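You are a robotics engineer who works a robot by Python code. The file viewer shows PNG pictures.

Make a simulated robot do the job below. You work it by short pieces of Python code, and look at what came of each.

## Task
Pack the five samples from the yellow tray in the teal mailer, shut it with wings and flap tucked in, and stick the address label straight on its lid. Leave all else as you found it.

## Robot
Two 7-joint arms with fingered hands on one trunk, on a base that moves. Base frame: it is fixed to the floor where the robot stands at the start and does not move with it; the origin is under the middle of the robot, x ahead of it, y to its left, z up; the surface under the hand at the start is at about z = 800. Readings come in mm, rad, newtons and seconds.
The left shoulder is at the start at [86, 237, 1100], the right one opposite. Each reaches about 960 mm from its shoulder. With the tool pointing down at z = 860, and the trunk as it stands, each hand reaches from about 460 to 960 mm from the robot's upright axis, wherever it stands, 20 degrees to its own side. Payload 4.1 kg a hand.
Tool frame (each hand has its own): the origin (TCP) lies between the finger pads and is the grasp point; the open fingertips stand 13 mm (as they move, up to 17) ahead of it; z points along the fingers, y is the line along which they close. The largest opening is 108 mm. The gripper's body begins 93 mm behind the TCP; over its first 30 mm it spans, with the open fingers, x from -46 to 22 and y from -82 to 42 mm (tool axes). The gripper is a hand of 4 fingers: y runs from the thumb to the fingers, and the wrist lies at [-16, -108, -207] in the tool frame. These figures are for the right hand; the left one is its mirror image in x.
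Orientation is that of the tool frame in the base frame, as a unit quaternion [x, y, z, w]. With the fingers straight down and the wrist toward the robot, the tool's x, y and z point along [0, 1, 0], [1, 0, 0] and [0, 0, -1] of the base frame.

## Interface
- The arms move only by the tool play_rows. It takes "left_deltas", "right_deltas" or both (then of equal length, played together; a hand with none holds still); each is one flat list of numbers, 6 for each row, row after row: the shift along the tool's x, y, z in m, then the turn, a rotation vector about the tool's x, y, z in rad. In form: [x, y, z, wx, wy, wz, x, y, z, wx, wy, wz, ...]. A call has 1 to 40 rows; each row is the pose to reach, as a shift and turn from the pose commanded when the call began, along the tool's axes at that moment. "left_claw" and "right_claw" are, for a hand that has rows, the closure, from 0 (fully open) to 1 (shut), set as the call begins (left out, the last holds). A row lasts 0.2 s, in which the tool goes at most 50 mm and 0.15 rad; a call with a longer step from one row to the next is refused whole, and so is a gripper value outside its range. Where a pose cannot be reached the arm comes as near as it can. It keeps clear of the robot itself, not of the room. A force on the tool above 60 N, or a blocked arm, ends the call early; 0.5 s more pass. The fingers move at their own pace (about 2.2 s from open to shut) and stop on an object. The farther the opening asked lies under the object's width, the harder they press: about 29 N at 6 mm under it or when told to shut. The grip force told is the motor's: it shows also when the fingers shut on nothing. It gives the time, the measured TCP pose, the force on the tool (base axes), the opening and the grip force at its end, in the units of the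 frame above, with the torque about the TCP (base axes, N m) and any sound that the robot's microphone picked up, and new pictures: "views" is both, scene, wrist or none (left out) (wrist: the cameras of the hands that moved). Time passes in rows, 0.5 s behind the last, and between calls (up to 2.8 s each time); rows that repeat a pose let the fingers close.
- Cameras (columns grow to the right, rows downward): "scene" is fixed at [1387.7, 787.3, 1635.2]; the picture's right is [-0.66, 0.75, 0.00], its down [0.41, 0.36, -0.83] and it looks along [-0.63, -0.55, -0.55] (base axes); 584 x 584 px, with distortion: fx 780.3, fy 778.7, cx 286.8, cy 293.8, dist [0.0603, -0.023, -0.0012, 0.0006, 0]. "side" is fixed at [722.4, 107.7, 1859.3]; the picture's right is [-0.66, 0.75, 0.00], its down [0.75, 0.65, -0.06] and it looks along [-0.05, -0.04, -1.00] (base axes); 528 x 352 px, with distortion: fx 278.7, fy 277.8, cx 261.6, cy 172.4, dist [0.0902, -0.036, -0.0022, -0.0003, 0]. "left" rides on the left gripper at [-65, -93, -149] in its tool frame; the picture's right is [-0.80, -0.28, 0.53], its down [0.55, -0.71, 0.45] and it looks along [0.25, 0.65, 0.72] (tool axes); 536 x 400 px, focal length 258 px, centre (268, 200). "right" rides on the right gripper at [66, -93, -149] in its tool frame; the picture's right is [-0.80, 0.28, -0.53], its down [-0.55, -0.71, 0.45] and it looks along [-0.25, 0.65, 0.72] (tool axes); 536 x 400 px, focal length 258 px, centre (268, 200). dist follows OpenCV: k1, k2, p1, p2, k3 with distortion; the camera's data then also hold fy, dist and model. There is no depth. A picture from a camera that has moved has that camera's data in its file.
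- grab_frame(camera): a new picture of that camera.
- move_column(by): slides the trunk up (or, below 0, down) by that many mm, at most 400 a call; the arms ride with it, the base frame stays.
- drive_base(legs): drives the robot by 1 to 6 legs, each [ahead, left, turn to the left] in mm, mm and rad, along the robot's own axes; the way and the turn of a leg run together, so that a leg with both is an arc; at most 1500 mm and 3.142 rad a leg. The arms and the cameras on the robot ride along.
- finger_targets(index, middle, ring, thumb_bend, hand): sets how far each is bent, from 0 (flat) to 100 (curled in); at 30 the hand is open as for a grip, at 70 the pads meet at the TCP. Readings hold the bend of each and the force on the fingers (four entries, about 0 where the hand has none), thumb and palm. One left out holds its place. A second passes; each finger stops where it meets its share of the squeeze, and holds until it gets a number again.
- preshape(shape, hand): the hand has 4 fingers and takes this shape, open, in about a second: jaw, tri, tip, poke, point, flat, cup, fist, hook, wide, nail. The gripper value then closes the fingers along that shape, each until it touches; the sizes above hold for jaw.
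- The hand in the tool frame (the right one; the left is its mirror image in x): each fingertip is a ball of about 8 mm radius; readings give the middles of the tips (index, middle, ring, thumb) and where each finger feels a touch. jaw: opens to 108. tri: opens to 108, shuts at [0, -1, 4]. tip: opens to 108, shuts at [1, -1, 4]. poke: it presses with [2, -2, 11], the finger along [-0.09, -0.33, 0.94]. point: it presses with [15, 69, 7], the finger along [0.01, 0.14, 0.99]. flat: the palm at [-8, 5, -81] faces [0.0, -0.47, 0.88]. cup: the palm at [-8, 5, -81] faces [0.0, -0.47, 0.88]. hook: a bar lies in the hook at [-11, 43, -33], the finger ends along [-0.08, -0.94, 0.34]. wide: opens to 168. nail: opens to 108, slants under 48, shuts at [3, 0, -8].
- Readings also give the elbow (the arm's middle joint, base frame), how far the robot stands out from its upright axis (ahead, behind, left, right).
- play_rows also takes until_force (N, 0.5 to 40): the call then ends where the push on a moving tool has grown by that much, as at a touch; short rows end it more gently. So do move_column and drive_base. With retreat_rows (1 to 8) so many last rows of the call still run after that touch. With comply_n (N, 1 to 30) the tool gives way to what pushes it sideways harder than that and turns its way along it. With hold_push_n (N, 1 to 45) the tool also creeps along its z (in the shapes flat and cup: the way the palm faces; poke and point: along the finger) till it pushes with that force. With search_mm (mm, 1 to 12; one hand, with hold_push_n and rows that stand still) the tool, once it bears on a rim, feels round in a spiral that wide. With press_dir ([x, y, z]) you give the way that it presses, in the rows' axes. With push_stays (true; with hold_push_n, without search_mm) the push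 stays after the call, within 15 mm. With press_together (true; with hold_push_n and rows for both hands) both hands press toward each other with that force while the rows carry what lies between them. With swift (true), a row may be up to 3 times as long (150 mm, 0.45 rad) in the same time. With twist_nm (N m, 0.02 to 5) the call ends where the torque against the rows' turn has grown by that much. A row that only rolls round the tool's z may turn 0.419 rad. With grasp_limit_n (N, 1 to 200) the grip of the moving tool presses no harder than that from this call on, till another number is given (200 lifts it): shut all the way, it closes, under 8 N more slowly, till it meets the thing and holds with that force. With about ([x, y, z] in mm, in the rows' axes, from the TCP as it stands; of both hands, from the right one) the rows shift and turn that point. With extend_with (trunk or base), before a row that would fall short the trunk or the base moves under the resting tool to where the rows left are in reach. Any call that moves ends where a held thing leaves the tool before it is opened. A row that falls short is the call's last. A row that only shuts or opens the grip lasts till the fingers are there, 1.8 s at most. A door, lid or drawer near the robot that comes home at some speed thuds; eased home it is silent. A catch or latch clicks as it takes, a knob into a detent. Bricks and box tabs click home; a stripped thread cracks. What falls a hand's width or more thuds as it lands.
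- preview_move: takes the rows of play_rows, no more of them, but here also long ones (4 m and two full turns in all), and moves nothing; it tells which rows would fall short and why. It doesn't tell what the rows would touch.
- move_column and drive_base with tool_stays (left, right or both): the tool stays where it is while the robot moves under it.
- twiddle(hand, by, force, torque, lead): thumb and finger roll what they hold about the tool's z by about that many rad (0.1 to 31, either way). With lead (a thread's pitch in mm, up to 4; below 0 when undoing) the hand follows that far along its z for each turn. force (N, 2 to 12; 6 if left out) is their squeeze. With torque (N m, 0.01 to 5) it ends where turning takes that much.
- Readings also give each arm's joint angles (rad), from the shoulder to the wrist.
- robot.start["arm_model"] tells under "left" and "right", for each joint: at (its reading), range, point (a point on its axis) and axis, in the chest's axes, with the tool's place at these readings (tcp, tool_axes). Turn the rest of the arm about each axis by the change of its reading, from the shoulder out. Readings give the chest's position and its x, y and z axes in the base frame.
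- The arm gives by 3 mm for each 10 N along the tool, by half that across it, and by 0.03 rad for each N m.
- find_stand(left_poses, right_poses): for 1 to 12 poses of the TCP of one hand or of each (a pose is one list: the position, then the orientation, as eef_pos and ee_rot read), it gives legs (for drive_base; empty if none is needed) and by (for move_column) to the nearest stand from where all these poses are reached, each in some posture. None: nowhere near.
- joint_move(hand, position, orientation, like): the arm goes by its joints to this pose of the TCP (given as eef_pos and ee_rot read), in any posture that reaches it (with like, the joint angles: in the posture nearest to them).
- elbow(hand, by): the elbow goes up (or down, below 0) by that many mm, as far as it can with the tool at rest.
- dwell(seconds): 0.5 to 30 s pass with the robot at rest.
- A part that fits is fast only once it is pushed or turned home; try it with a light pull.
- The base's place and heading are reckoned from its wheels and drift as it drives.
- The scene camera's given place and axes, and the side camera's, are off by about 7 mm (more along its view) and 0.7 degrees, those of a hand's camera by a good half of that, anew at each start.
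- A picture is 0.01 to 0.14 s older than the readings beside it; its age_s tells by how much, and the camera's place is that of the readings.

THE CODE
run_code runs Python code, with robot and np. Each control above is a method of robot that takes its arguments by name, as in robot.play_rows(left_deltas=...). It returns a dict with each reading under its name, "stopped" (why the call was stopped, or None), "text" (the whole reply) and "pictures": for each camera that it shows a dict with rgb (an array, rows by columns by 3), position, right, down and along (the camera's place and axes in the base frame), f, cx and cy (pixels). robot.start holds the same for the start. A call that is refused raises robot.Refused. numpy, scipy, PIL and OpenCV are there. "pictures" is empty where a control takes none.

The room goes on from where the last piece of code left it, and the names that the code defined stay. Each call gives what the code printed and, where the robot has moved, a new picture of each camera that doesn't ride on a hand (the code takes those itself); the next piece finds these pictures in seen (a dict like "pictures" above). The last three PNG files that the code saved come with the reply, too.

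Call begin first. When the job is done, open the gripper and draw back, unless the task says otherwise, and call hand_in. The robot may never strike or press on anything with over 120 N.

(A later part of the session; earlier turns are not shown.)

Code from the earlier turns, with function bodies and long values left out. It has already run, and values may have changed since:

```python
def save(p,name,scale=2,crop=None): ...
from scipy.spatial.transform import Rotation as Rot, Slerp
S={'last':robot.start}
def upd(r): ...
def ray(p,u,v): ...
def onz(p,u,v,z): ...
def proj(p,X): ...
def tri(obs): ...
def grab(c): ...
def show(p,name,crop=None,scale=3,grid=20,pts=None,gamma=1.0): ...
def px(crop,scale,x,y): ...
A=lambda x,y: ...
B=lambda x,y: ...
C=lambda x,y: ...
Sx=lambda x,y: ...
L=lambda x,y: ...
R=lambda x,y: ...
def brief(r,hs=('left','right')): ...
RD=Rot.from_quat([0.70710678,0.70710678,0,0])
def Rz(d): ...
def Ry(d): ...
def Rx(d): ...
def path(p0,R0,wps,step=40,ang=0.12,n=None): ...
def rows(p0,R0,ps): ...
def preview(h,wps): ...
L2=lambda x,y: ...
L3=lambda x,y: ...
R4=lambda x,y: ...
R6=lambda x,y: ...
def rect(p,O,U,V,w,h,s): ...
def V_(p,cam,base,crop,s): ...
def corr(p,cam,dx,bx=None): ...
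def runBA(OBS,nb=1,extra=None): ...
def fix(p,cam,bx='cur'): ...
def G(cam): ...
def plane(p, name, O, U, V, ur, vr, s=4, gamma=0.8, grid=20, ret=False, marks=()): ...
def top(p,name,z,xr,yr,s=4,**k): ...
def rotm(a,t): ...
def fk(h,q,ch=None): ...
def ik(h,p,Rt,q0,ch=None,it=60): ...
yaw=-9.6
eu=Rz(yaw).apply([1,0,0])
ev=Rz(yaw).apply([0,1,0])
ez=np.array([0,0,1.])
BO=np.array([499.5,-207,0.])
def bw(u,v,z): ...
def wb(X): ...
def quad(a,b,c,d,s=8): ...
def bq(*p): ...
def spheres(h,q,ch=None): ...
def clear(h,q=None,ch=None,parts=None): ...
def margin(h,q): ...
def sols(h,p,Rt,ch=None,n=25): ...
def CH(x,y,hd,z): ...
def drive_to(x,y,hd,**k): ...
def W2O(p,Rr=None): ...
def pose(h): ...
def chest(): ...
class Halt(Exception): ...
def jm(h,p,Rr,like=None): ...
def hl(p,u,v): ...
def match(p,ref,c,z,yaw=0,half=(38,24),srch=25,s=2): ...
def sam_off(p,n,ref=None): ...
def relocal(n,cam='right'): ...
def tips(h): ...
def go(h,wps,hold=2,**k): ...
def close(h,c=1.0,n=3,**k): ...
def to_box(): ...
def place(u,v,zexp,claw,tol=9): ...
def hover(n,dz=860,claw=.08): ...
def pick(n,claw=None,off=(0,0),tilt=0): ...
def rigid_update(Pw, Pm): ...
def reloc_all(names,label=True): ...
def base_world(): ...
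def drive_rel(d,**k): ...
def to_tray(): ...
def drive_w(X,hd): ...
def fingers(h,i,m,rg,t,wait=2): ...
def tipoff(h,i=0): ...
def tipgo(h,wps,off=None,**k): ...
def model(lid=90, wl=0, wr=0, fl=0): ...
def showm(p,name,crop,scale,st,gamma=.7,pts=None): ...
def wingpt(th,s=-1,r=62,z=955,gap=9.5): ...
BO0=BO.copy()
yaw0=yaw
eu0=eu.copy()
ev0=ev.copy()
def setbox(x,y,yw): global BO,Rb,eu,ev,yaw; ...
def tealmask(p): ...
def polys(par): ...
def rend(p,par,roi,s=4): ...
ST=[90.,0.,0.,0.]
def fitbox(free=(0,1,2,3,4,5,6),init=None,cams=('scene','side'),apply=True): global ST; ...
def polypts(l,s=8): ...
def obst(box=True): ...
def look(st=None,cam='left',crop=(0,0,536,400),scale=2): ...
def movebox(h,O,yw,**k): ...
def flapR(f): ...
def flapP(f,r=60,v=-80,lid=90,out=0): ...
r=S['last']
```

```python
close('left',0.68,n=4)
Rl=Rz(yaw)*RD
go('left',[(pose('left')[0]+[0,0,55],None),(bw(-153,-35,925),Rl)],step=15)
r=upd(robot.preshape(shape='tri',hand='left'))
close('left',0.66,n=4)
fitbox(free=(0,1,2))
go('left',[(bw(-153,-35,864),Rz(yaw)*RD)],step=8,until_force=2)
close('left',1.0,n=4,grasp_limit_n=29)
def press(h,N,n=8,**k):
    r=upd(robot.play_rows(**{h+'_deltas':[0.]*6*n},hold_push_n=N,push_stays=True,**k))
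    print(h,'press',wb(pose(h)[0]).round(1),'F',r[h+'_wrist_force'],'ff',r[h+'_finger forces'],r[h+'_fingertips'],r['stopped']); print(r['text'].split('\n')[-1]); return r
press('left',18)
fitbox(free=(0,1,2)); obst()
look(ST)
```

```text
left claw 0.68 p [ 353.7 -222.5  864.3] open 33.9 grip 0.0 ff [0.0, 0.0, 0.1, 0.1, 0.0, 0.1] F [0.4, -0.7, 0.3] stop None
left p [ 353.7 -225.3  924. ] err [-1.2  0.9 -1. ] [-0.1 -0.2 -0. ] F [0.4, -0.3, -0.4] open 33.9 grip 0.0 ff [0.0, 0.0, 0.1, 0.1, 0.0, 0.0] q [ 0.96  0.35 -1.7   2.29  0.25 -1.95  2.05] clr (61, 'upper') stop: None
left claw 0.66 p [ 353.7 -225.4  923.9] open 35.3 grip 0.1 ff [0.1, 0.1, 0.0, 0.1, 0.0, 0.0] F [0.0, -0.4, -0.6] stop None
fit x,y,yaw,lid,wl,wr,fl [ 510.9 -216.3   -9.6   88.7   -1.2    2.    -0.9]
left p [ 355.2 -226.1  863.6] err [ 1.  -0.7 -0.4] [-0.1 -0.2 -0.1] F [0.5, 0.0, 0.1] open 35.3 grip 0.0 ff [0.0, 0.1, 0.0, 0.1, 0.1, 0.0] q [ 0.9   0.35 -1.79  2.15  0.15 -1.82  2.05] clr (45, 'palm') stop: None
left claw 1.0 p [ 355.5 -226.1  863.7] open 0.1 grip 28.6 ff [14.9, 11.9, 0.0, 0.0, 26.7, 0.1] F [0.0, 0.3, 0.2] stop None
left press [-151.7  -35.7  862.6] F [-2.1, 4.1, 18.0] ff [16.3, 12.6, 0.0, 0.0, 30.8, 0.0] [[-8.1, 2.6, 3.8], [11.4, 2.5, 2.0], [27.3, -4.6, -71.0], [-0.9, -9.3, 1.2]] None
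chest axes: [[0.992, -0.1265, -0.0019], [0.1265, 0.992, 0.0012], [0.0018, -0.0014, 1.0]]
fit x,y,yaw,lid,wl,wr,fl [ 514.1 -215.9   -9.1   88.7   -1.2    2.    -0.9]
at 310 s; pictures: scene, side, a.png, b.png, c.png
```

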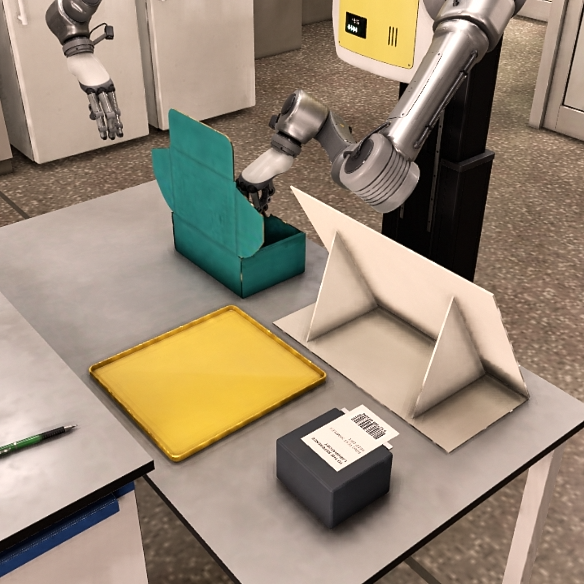

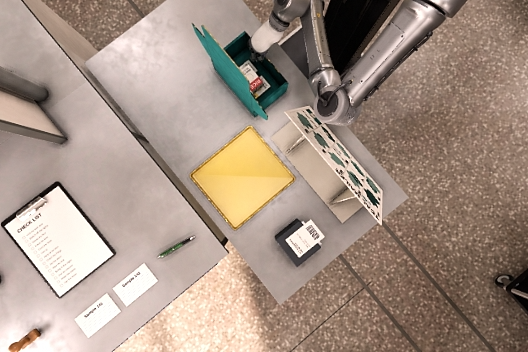

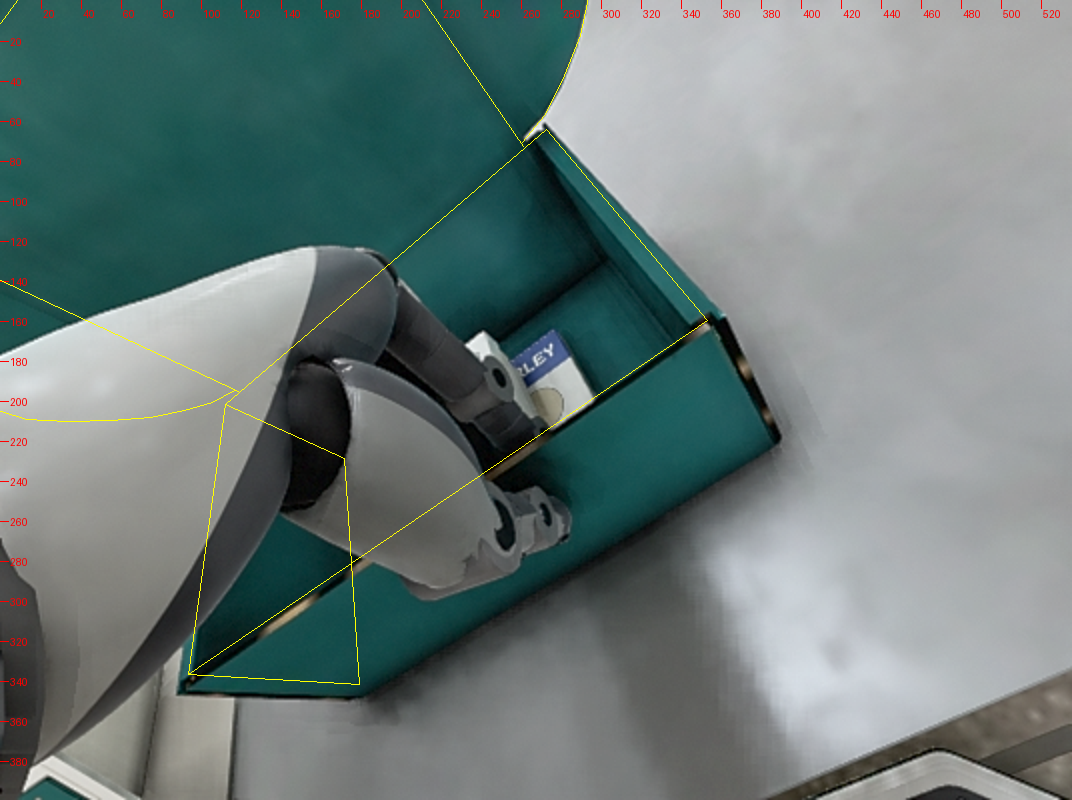

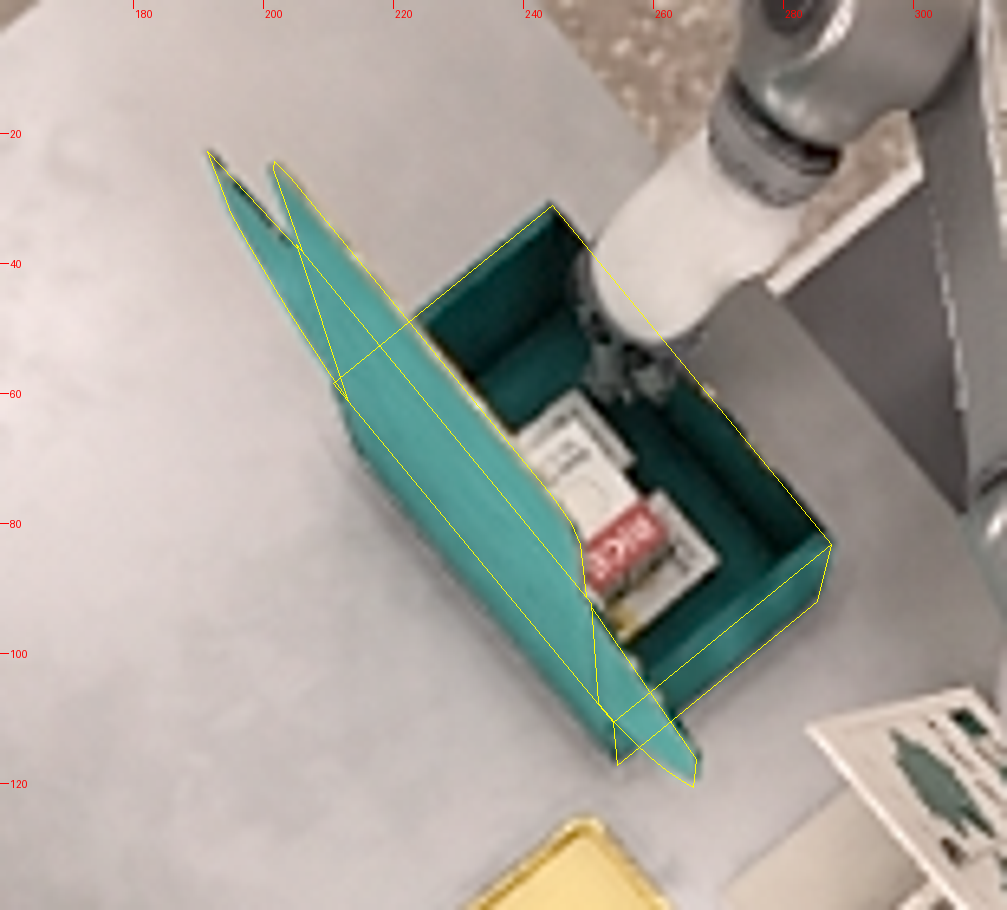

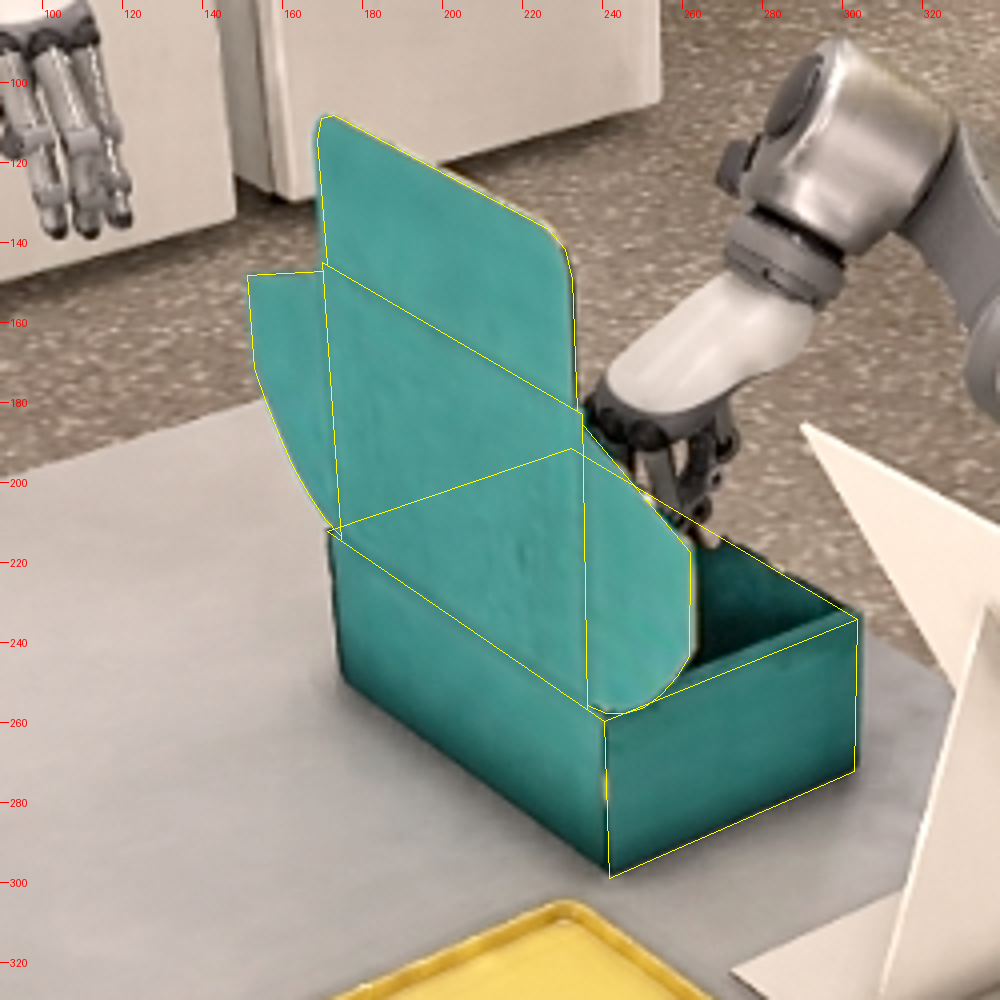

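```python
fitbox(free=(0,1,2,3,4,5,6)); obst()
def flapR(f,pitch=0):
    a_=np.radians(f); y=-eu*np.cos(a_)-ez*np.sin(a_); z=ev; x=np.cross(y,z)
    return Rot.from_matrix(np.stack([x,y,z],1))*Rot.from_rotvec([0,np.radians(pitch),0])
def track(h,q,poses):
    o=[]
    for p,Rr in poses:
        q,ok=ik(h,np.array(p,float),Rr,q)
        if not ok: return None
        o.append(q)
    return o
def armdist(qr,ql=None):
    a_=spheres('right',qr);b_=spheres('left',S['last']['left_joint angles'] if ql is None else ql)
    return min((round(np.linalg.norm(x[0]-y[0])-x[1]-y[1]),x[2],y[2]) for x in a_ for y in b_)
for pitch in (0,15,30):
    print(pitch,flapR(0,pitch).apply([0,0,1]))
    poses=[(flapP(0,r=140),flapR(0,pitch))]+[(flapP(f),flapR(f,pitch)) for f in range(0,141,10)]
    res=[]
    for q in sols('right',*poses[0],None,50):
        t=track('right',q,poses)
        if t: res.append((min(margin('right',x) for x in t),t))
    res.sort(key=lambda x:-x[0])
    for m,t in res[:2]: print(round(m,2),t[0],t[-1],min(clear('right',x) for x in t),min(armdist(x) for x in t))
```

```text
fit x,y,yaw,lid,wl,wr,fl [ 512.7 -215.5   -8.7   89.6   -0.9    3.1   -0.8]
0 [0.15 0.99 0.  ]
0.44 [ 1.31  0.98 -1.74  1.44  0.1   1.54 -0.56] [ 0.4   1.03 -1.03  1.86 -0.96  0.15 -2.32] (24, 'palm') (122, 'palm', 'palm')
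0.44 [ 1.27  0.98 -1.68  1.43  0.06  1.54 -0.53] [ 0.39  1.02 -1.01  1.85 -1.01  0.17 -2.28] (24, 'palm') (122, 'palm', 'palm')
15 [ 0.15  0.95 -0.26]
0.49 [ 1.22  0.99 -1.44  1.42 -0.22  1.5  -0.16] [ 0.67  1.09 -1.4   1.83 -1.84 -0.33 -1.14] (41, 'palm') (95, 'wrist', 'cam')
0.48 [ 1.13  0.96 -1.28  1.4  -0.31  1.52 -0.07] [ 0.62  1.09 -1.32  1.83 -1.9  -0.29 -1.1 ] (41, 'palm') (95, 'wrist', 'cam')
30 [ 0.13  0.86 -0.5 ]
0.31 [ 1.71  0.98 -2.11  1.51  0.02  1.41 -0.28] [ 1.09  0.91 -2.18  1.8  -1.36 -1.1  -1.22] (43, 'palm') (59, 'wrist', 'cam')
0.3 [ 1.7   0.98 -2.1   1.51  0.02  1.41 -0.28] [ 1.1   0.9  -2.18  1.8  -1.36 -1.11 -1.22] (43, 'palm') (59, 'wrist', 'cam')
at 310 s; pictures: none, as the robot has not moved
```

```python
go('right',[(bw(20,-350,1180),None)])
r=upd(robot.preshape(shape='tri',hand='right'))
p1=bw(-80,-290,1200);R1=flapR(55)
q,ok=ik('right',p1,R1,[1.2,1.1,-1.6,1.5,-0.3,1.2,-1.1]);print(q,ok)
jm('right',p1,R1,q)
go('right',[(bw(-40,-140,1200),flapR(30)),(flapP(0,r=125),flapR(0))],claw=0.66)
p=G('right'); showm(p,'a.png',(0,0,536,400),2,ST,pts=tips('right'))
showm(G('side'),'b.png',(140,0,315,140),5.5,ST,pts=tips('right'))
showm(G('scene'),'c.png',(70,20,340,310),3.6,ST,pts=tips('right'))
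print(wb(tips('right')),S['last']['left_wrist_force'])
```

```text
right p [ 479.3 -565.8 1178.5] err [-0.1 -1.4 -1.5] [0. 0. 0.] F [0.0, 0.6, 0.8] open 105.0 grip 0.1 ff [0.1, 0.0, 0.0, 0.0, 0.0, 0.0] q [ 1.34  1.53 -1.19  1.81  2.3  -1.17 -0.95] clr (290, 'palm') stop: None
[ 1.18  1.61 -1.55  1.68 -0.36  1.47 -1.3 ] True
right jm [ 390.6 -489.8 1200.8] q [ 1.12  1.62 -1.48  1.7  -0.38  1.46 -1.29] elbow [102.3, -733.8, 1381.0] clr (278, 'palm') None
right p [ 500.1 -295.1 1161.8] err [-0.5 -0.5 -0.2] [0.1 0.3 0.2] F [-0.5, -0.1, -1.1] open 36.9 grip 0.0 ff [0.0, 0.0, 0.0, 0.0, 0.0, 0.1] q [ 1.22  0.98 -1.62  1.44  0.02  1.53 -0.51] clr (73, 'palm') stop: None
[[ -26.56  -75.86 1151.74]
 [ -26.47  -75.37 1171.14]
 [   8.12 -139.47 1188.72]
 [  26.81  -77.8  1164.36]] [-0.2, 1.2, 18.3]
at 320 s; pictures: scene, side, a.png, b.png, c.png
```

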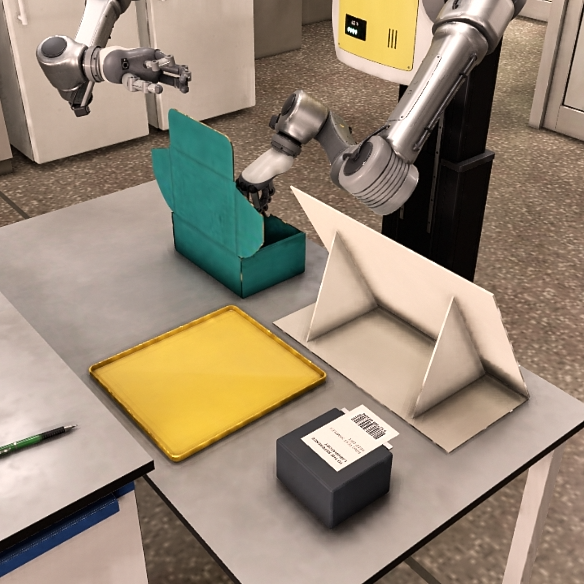

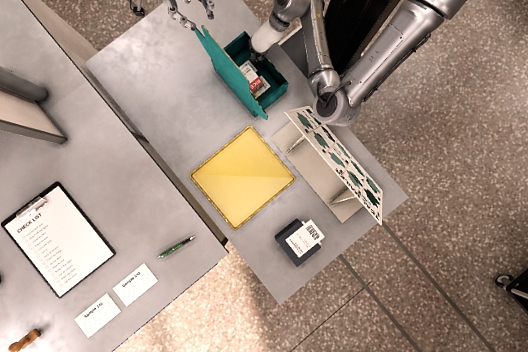

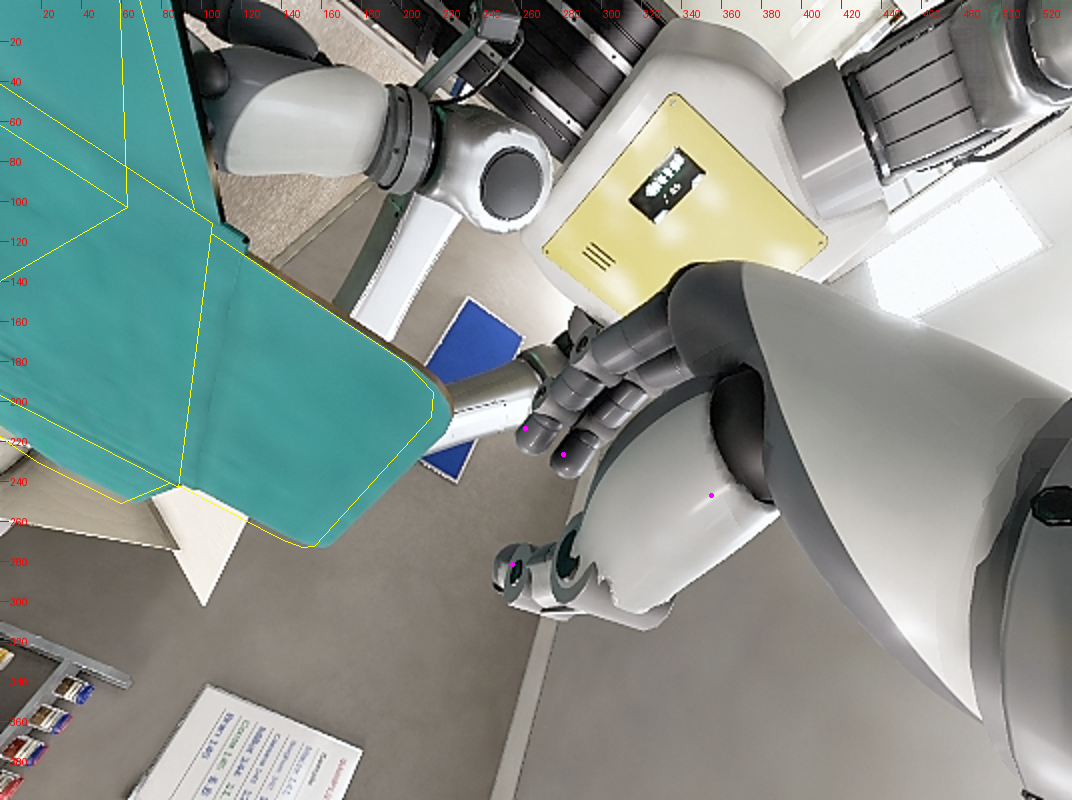

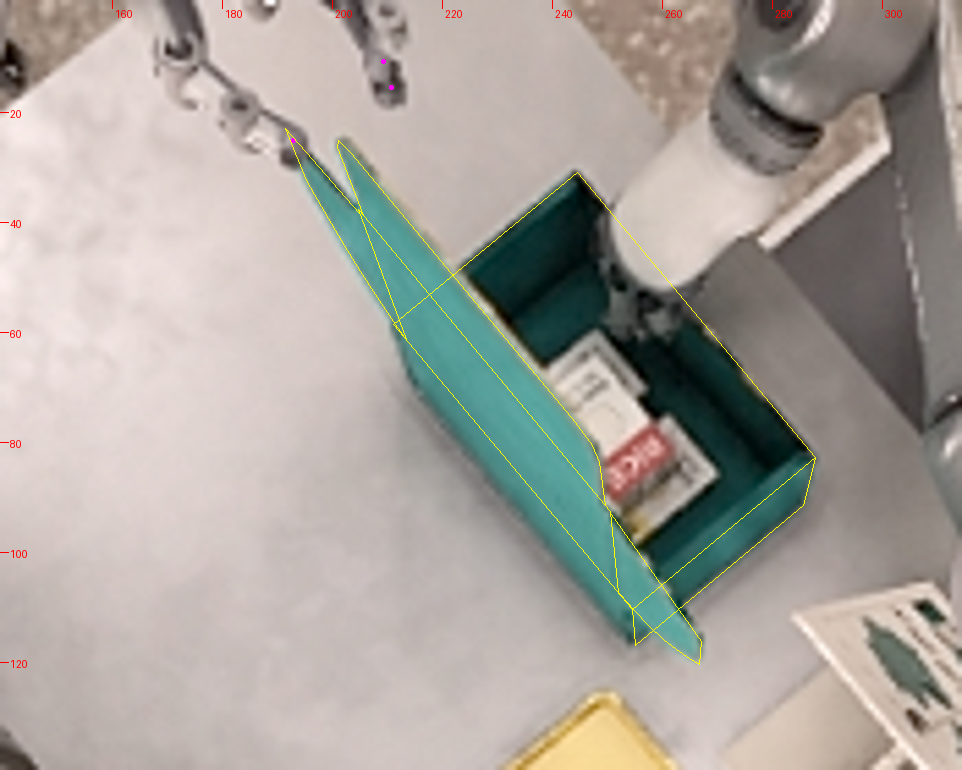

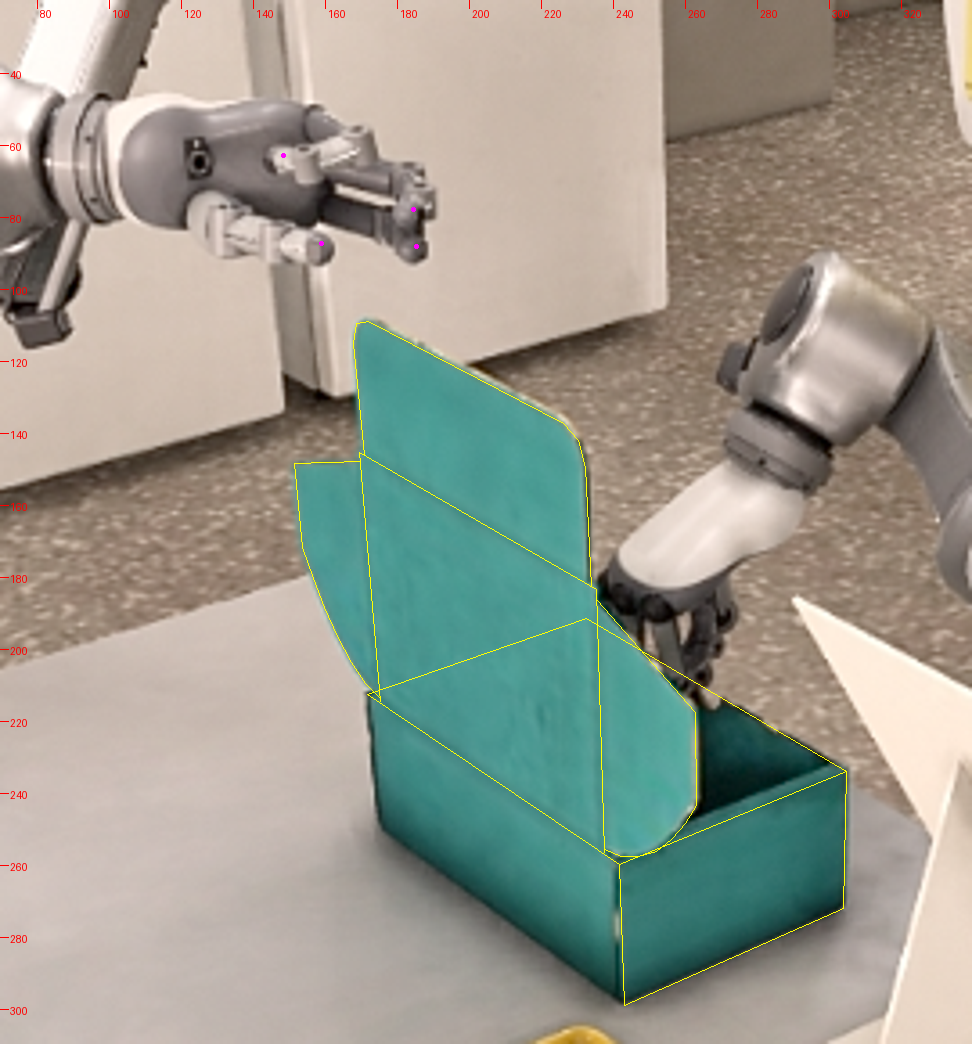

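```python
dz=np.array([0,0,2.])
go('right',[(flapP(0,r=60,v=-78,out=-2.5)+dz,flapR(0))],step=10,until_force=2)
close('right',1.0,n=4,grasp_limit_n=22)
print(wb(tips('right')))
def flapfold(f0,f1,lid=85,n=None,**k):
    W=[]
    for f in np.linspace(f0,f1,n or int(abs(f1-f0)/5)+1)[1:]:
        l=90-(90-lid)*min(1,f/10)
        W.append((flapP(f,r=60,v=-78,lid=l,out=-2.5)+dz,flapR(f+90-l)))
    r=go('right',W,step=8,ang=.15,**k); print('  T',r['right_ft_torque'],'leftF',r['left_wrist_force'],r['right_fingertips']); return r
flapfold(0,20,until_force=20)
flapfold(20,45,until_force=20)
fitbox(free=(3,6),init={3:85,6:45},apply=False)
look((85,0,2,45),cam='right')
```

```text
right p [ 496.7 -291.6 1097.9] err [-1.7  0.6 -1.1] [0.  0.2 0.1] F [0.0, 0.2, 0.0] open 36.9 grip 0.1 ff [0.0, 0.1, 0.0, 0.1, 0.0, 0.0] q [ 1.13  0.91 -1.64  1.34 -0.03  1.55 -0.59] clr (43, 'palm') stop: None
right claw 1.0 p [ 496.8 -292.4 1098.2] open 0.0 grip 22.3 ff [12.9, 9.2, 0.1, 0.0, 22.0, 0.0] F [-0.3, 1.0, 0.7] stop None
[[  -7.89  -73.   1093.01]
 [  -8.6   -74.44 1107.71]
 [   2.31 -146.86 1124.9 ]
 [   5.51  -75.17 1096.72]]
right p [ 460.7 -286.  1094. ] err [-0.1  0.4  2.2] [-0.1 -0.1 -0.2] F [-1.7, -3.3, 4.5] open 0.0 grip 21.8 ff [18.6, 8.8, 0.0, 0.1, 27.6, 0.1] q [ 1.13  1.05 -1.59  1.59 -0.26  1.27 -0.85] clr (46, 'palm') stop: None
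  T [0.08, 0.12, 0.03] leftF [-0.5, 2.2, 17.5] [[12.7, 2.3, 5.3], [-7.9, 1.1, 3.0], [-28.1, -5.7, -70.8], [1.0, -11.3, 3.0]]
right p [ 441.  -282.5 1074. ] err [-0.   0.9 -1.1] [ 0.2 -0.1  0.1] F [-1.4, -2.8, 5.6] open 0.0 grip 22.1 ff [14.0, 6.3, 0.1, 0.0, 22.9, 0.0] q [ 1.08  1.15 -1.54  1.77 -0.47  0.99 -1.08] clr (57, 'palm') stop: None
  T [0.06, 0.06, -0.01] leftF [-0.3, 2.4, 16.1] [[10.7, 2.1, 4.8], [-9.5, 1.4, 3.4], [-28.1, -5.7, -70.8], [1.0, -11.3, 3.0]]
fit x,y,yaw,lid,wl,wr,fl [ 512.7 -215.5   -8.7   86.2   -0.9    3.1   43. ]
at 330 s; pictures: scene, side, a.png, b.png, c.png
```

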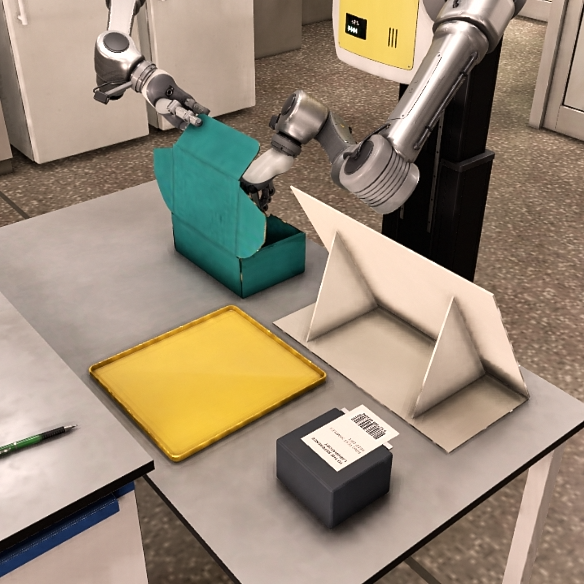

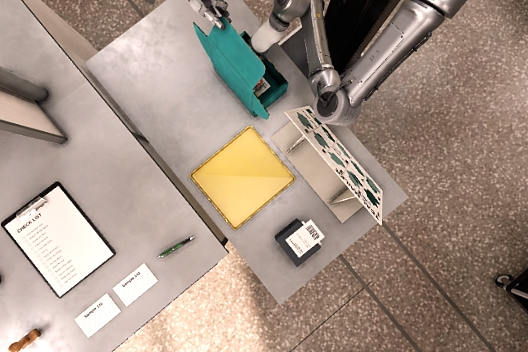

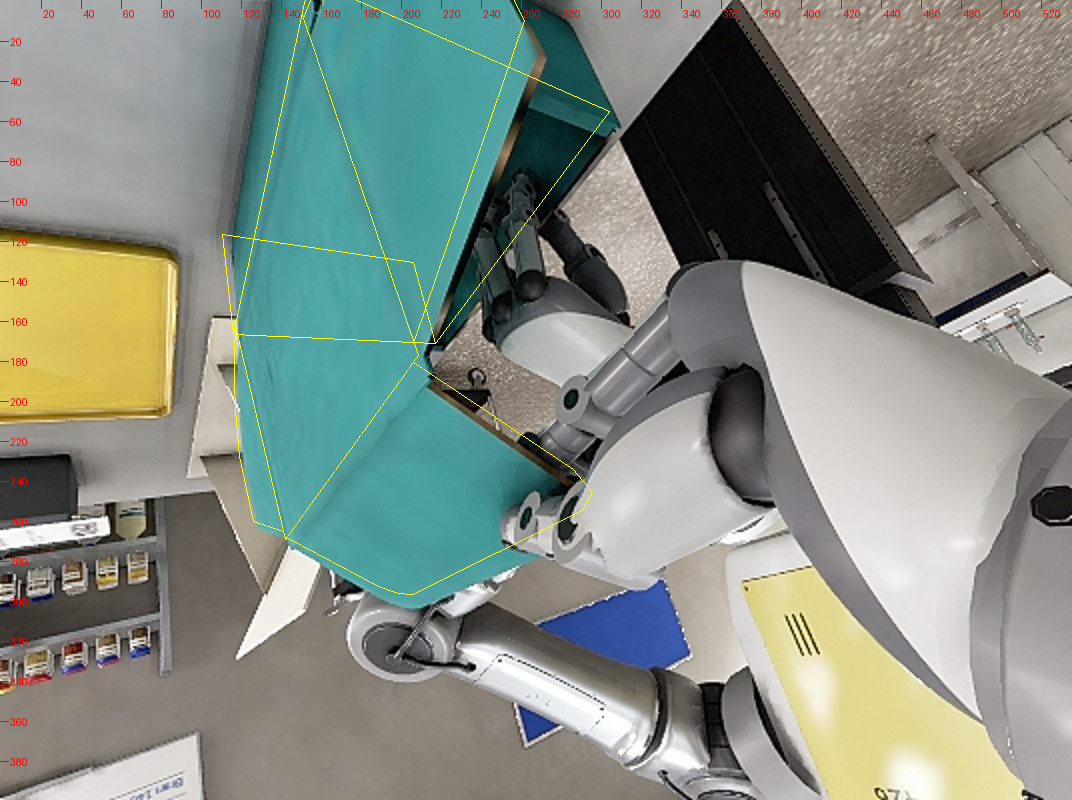

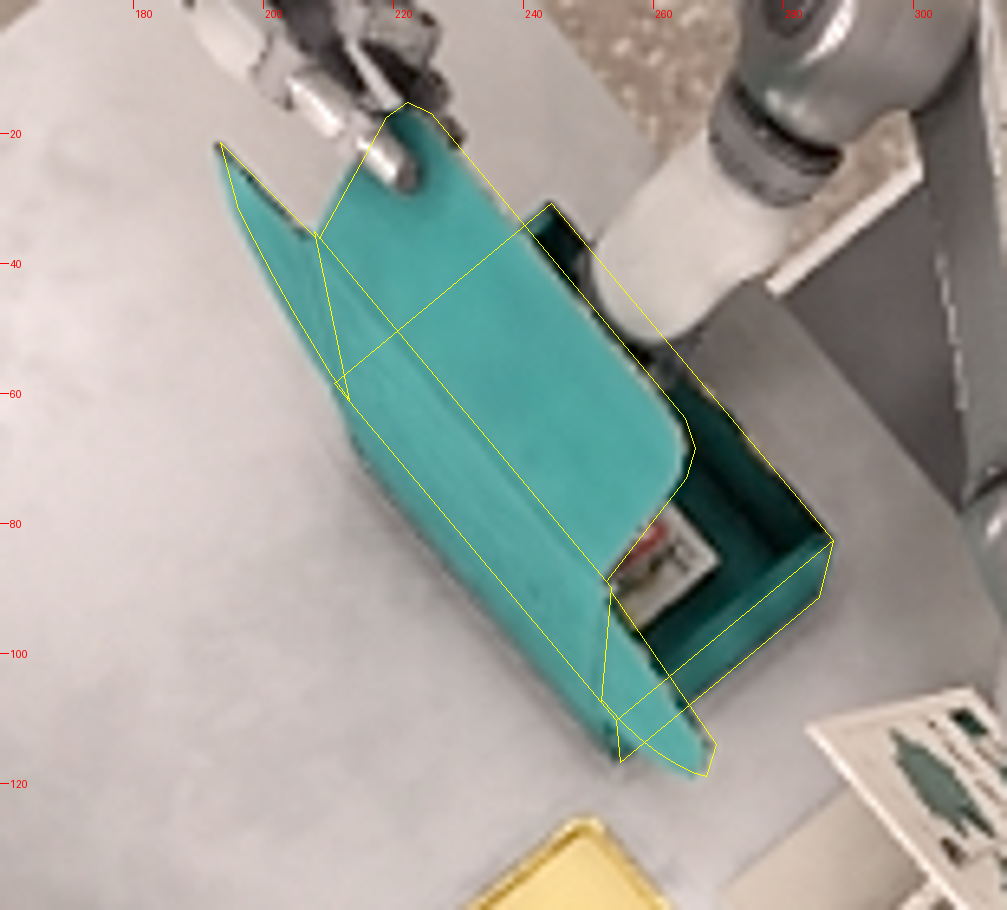

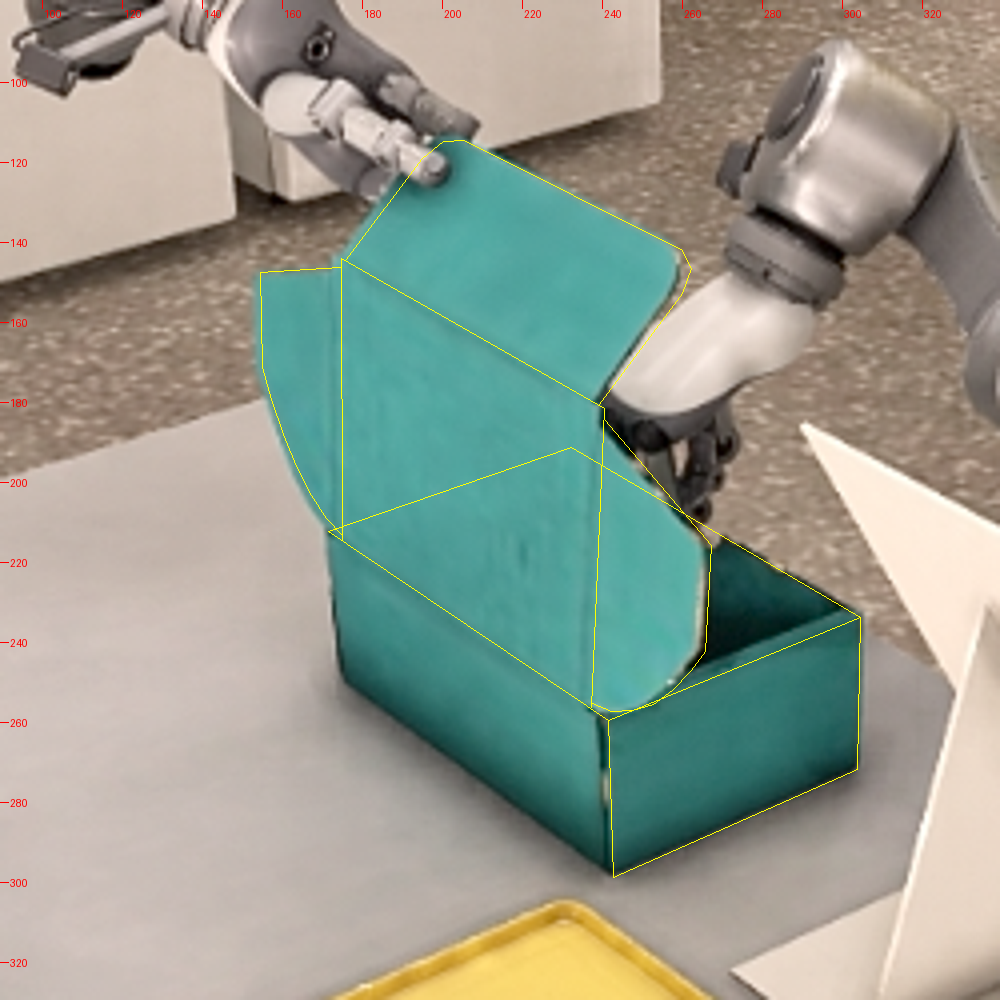

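```python
flapfold(45,90,until_force=20)
flapfold(90,125,until_force=20)
fitbox(free=(3,6),init={3:85,6:125},apply=False)
look((85,0,2,125),cam='right')
```

```text
right p [ 429.7 -282.2 1030.7] err [ 0.5 -0.6 -0. ] [-0.2  0.2 -0.3] F [-0.7, 1.2, 2.6] open 0.0 grip 22.2 ff [8.9, 8.8, 0.1, 0.1, 20.7, 0.0] q [ 0.88  1.23 -1.45  1.96 -0.88  0.44 -1.47] clr (63, 'palm') stop: None
  T [-0.01, 0.0, 0.07] leftF [-0.3, 1.2, 17.5] [[11.2, 3.2, 4.8], [-9.4, 3.2, 4.0], [-28.1, -5.7, -70.8], [0.6, -9.6, 3.0]]
right p [ 443.6 -283.5  998.8] err [-0.5  0.3  0.8] [ 0.  -0.3  0.1] F [-0.9, -0.1, 4.3] open 0.0 grip 21.9 ff [9.0, 8.2, 0.0, 0.0, 21.1, 0.1] q [ 0.5   1.12 -1.15  1.92 -1.08  0.16 -1.98] clr (45, 'palm') stop: None
  T [-0.03, 0.0, 0.02] leftF [-1.3, 0.8, 16.7] [[9.1, 2.9, 5.5], [-9.5, 2.6, 3.6], [-28.1, -5.7, -70.8], [0.6, -9.6, 3.0]]
fit x,y,yaw,lid,wl,wr,fl [ 512.7 -215.5   -8.7   86.4   -0.9    3.1  124.3]
at 335 s; pictures: scene, side, a.png, b.png, c.png
```

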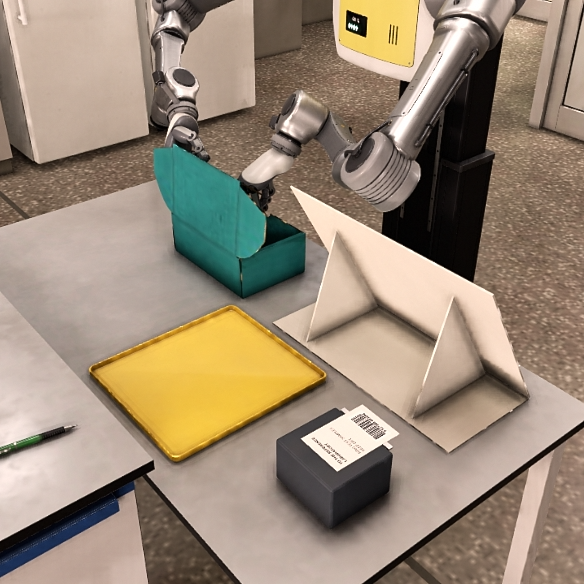

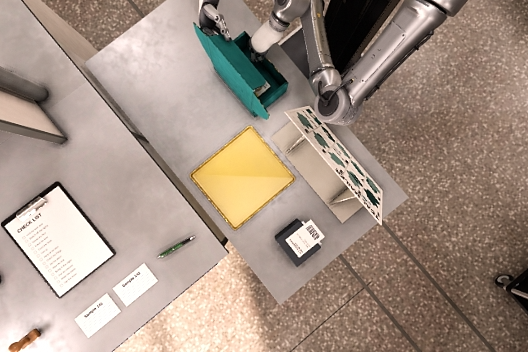

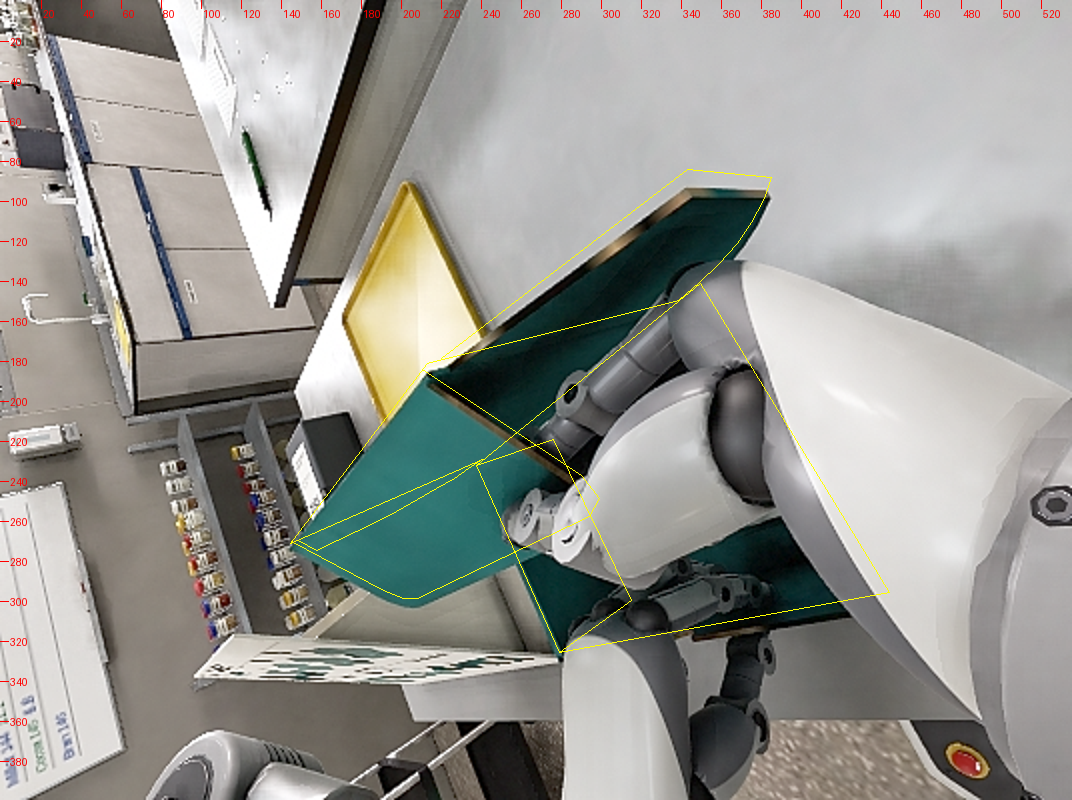

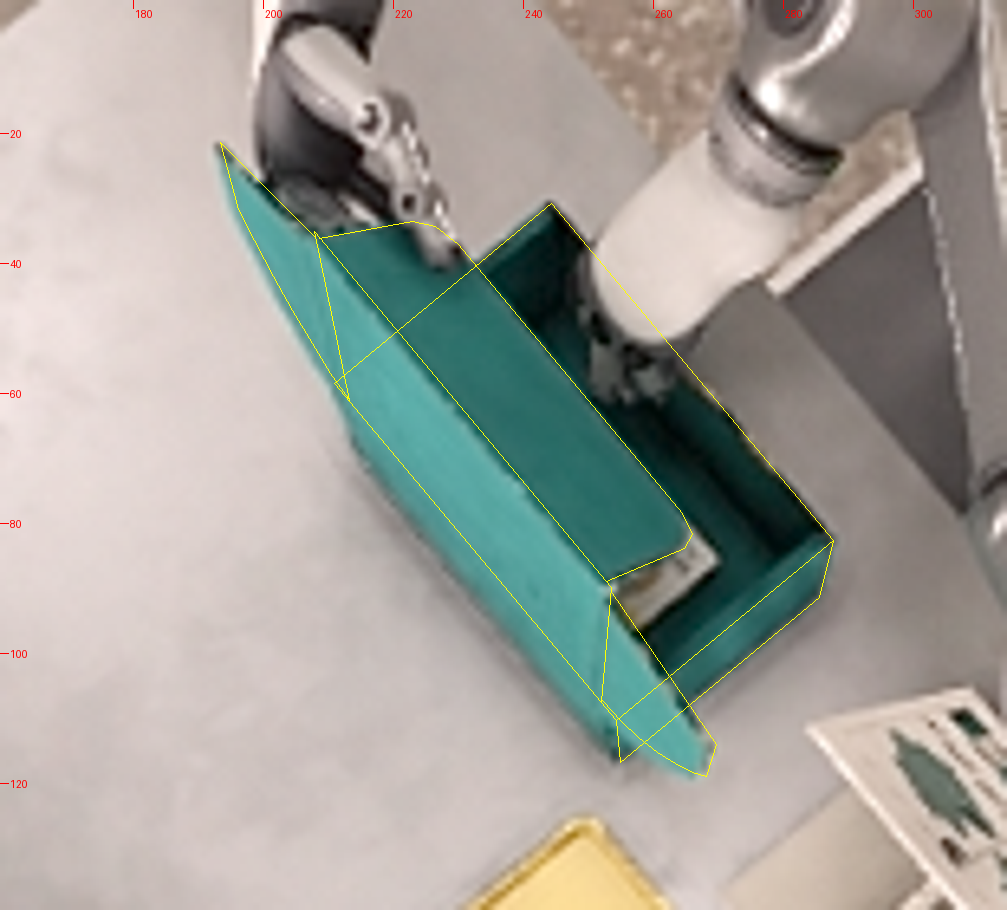

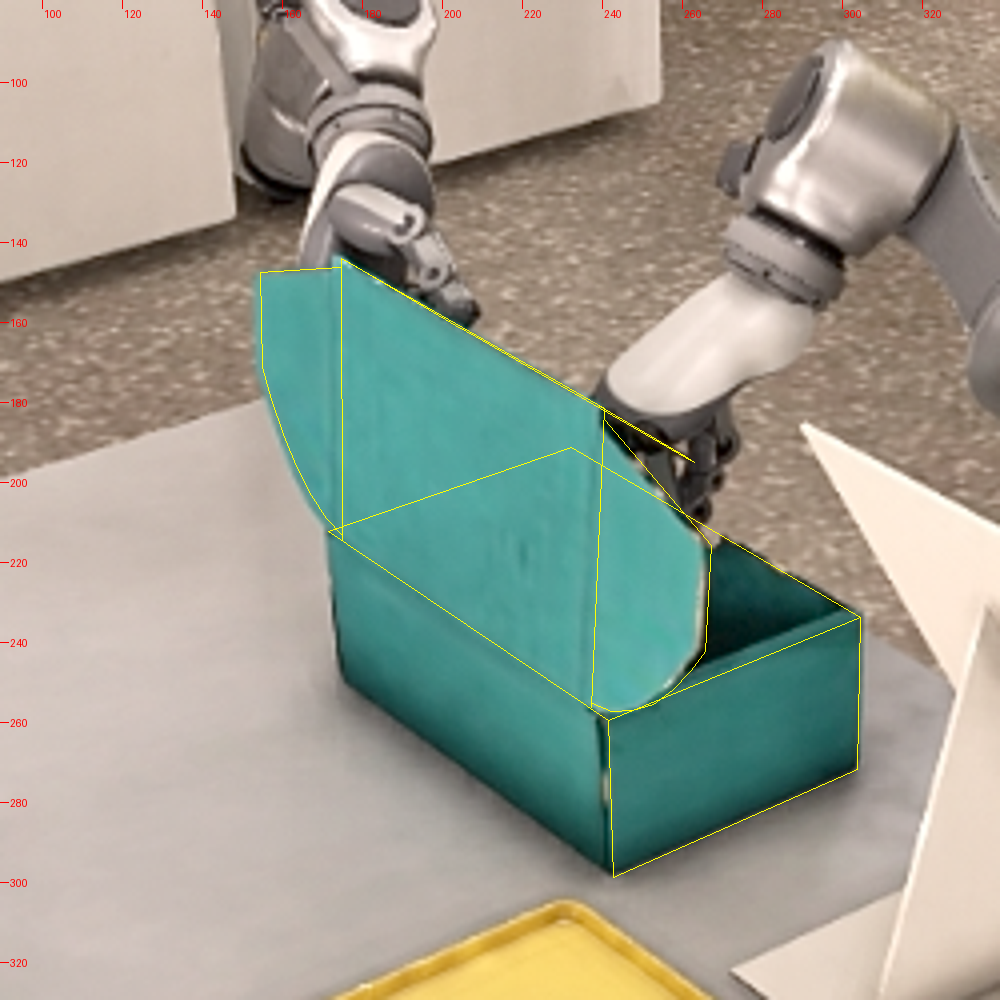

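```python
def meanF(h,s=1.5):
    r=upd(robot.dwell(seconds=s)); F=np.array(r[h+'_wrist_force']); print('mean F(u,v,z)',np.array([F@eu,F@ev,F[2]]).round(2),r[h+'_finger forces']); 
meanF('right')
flapfold(125,110,lid=87,until_force=20); meanF('right')
flapfold(110,100,lid=87,until_force=20); meanF('right')
close('right',0.62,n=4)
fitbox(free=(3,6),init={3:89,6:100})
look(ST,cam='right')
```

```text
mean F(u,v,z) [-0.48  1.14  0.7 ] [14.7, 6.7, 0.0, 0.0, 22.8, 0.0]
right p [ 437.5 -282.9 1013.8] err [-2.1  0.2  0.7] [-0.3  0.2  0.1] F [0.6, -0.6, 1.5] open 0.0 grip 22.1 ff [10.1, 7.9, 0.0, 0.0, 19.2, 0.0] q [ 0.76  1.21 -1.38  1.97 -0.98  0.25 -1.69] clr (52, 'palm') stop: None
  T [-0.01, -0.01, -0.02] leftF [-0.1, 1.4, 17.8] [[8.7, 3.4, 5.5], [-9.8, 4.9, 4.6], [-28.1, -5.7, -70.8], [0.6, -9.6, 3.0]]
mean F(u,v,z) [0.01 0.61 2.3 ] [9.8, 8.1, 0.0, 0.1, 19.9, 0.0]
right p [ 436.4 -281.9 1021.4] err [ 0.5  0.7 -1.5] [0.2 0.3 0.3] F [-0.1, -1.3, 1.2] open 0.0 grip 21.7 ff [9.4, 9.8, 0.0, 0.0, 20.3, 0.0] q [ 0.83  1.22 -1.41  1.96 -0.91  0.37 -1.58] clr (55, 'palm') stop: None
  T [-0.06, -0.01, 0.01] leftF [-0.9, 0.8, 17.5] [[10.7, 3.1, 4.4], [-8.9, 3.9, 3.4], [-28.1, -5.7, -70.8], [0.6, -9.6, 3.0]]
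mean F(u,v,z) [ 0.82 -0.08  1.8 ] [8.5, 9.3, 0.0, 0.0, 19.3, 0.0]
right claw 0.62 p [ 436.2 -281.7 1021.3] open 40.9 grip 0.2 ff [0.0, 0.1, 0.2, 0.0, 0.0, 0.1] F [-0.9, -0.5, 0.9] stop None
fit x,y,yaw,lid,wl,wr,fl [ 512.7 -215.5   -8.7   92.7   -0.9    3.1   89.5]
at 345 s; pictures: scene, side, a.png, b.png, c.png
```

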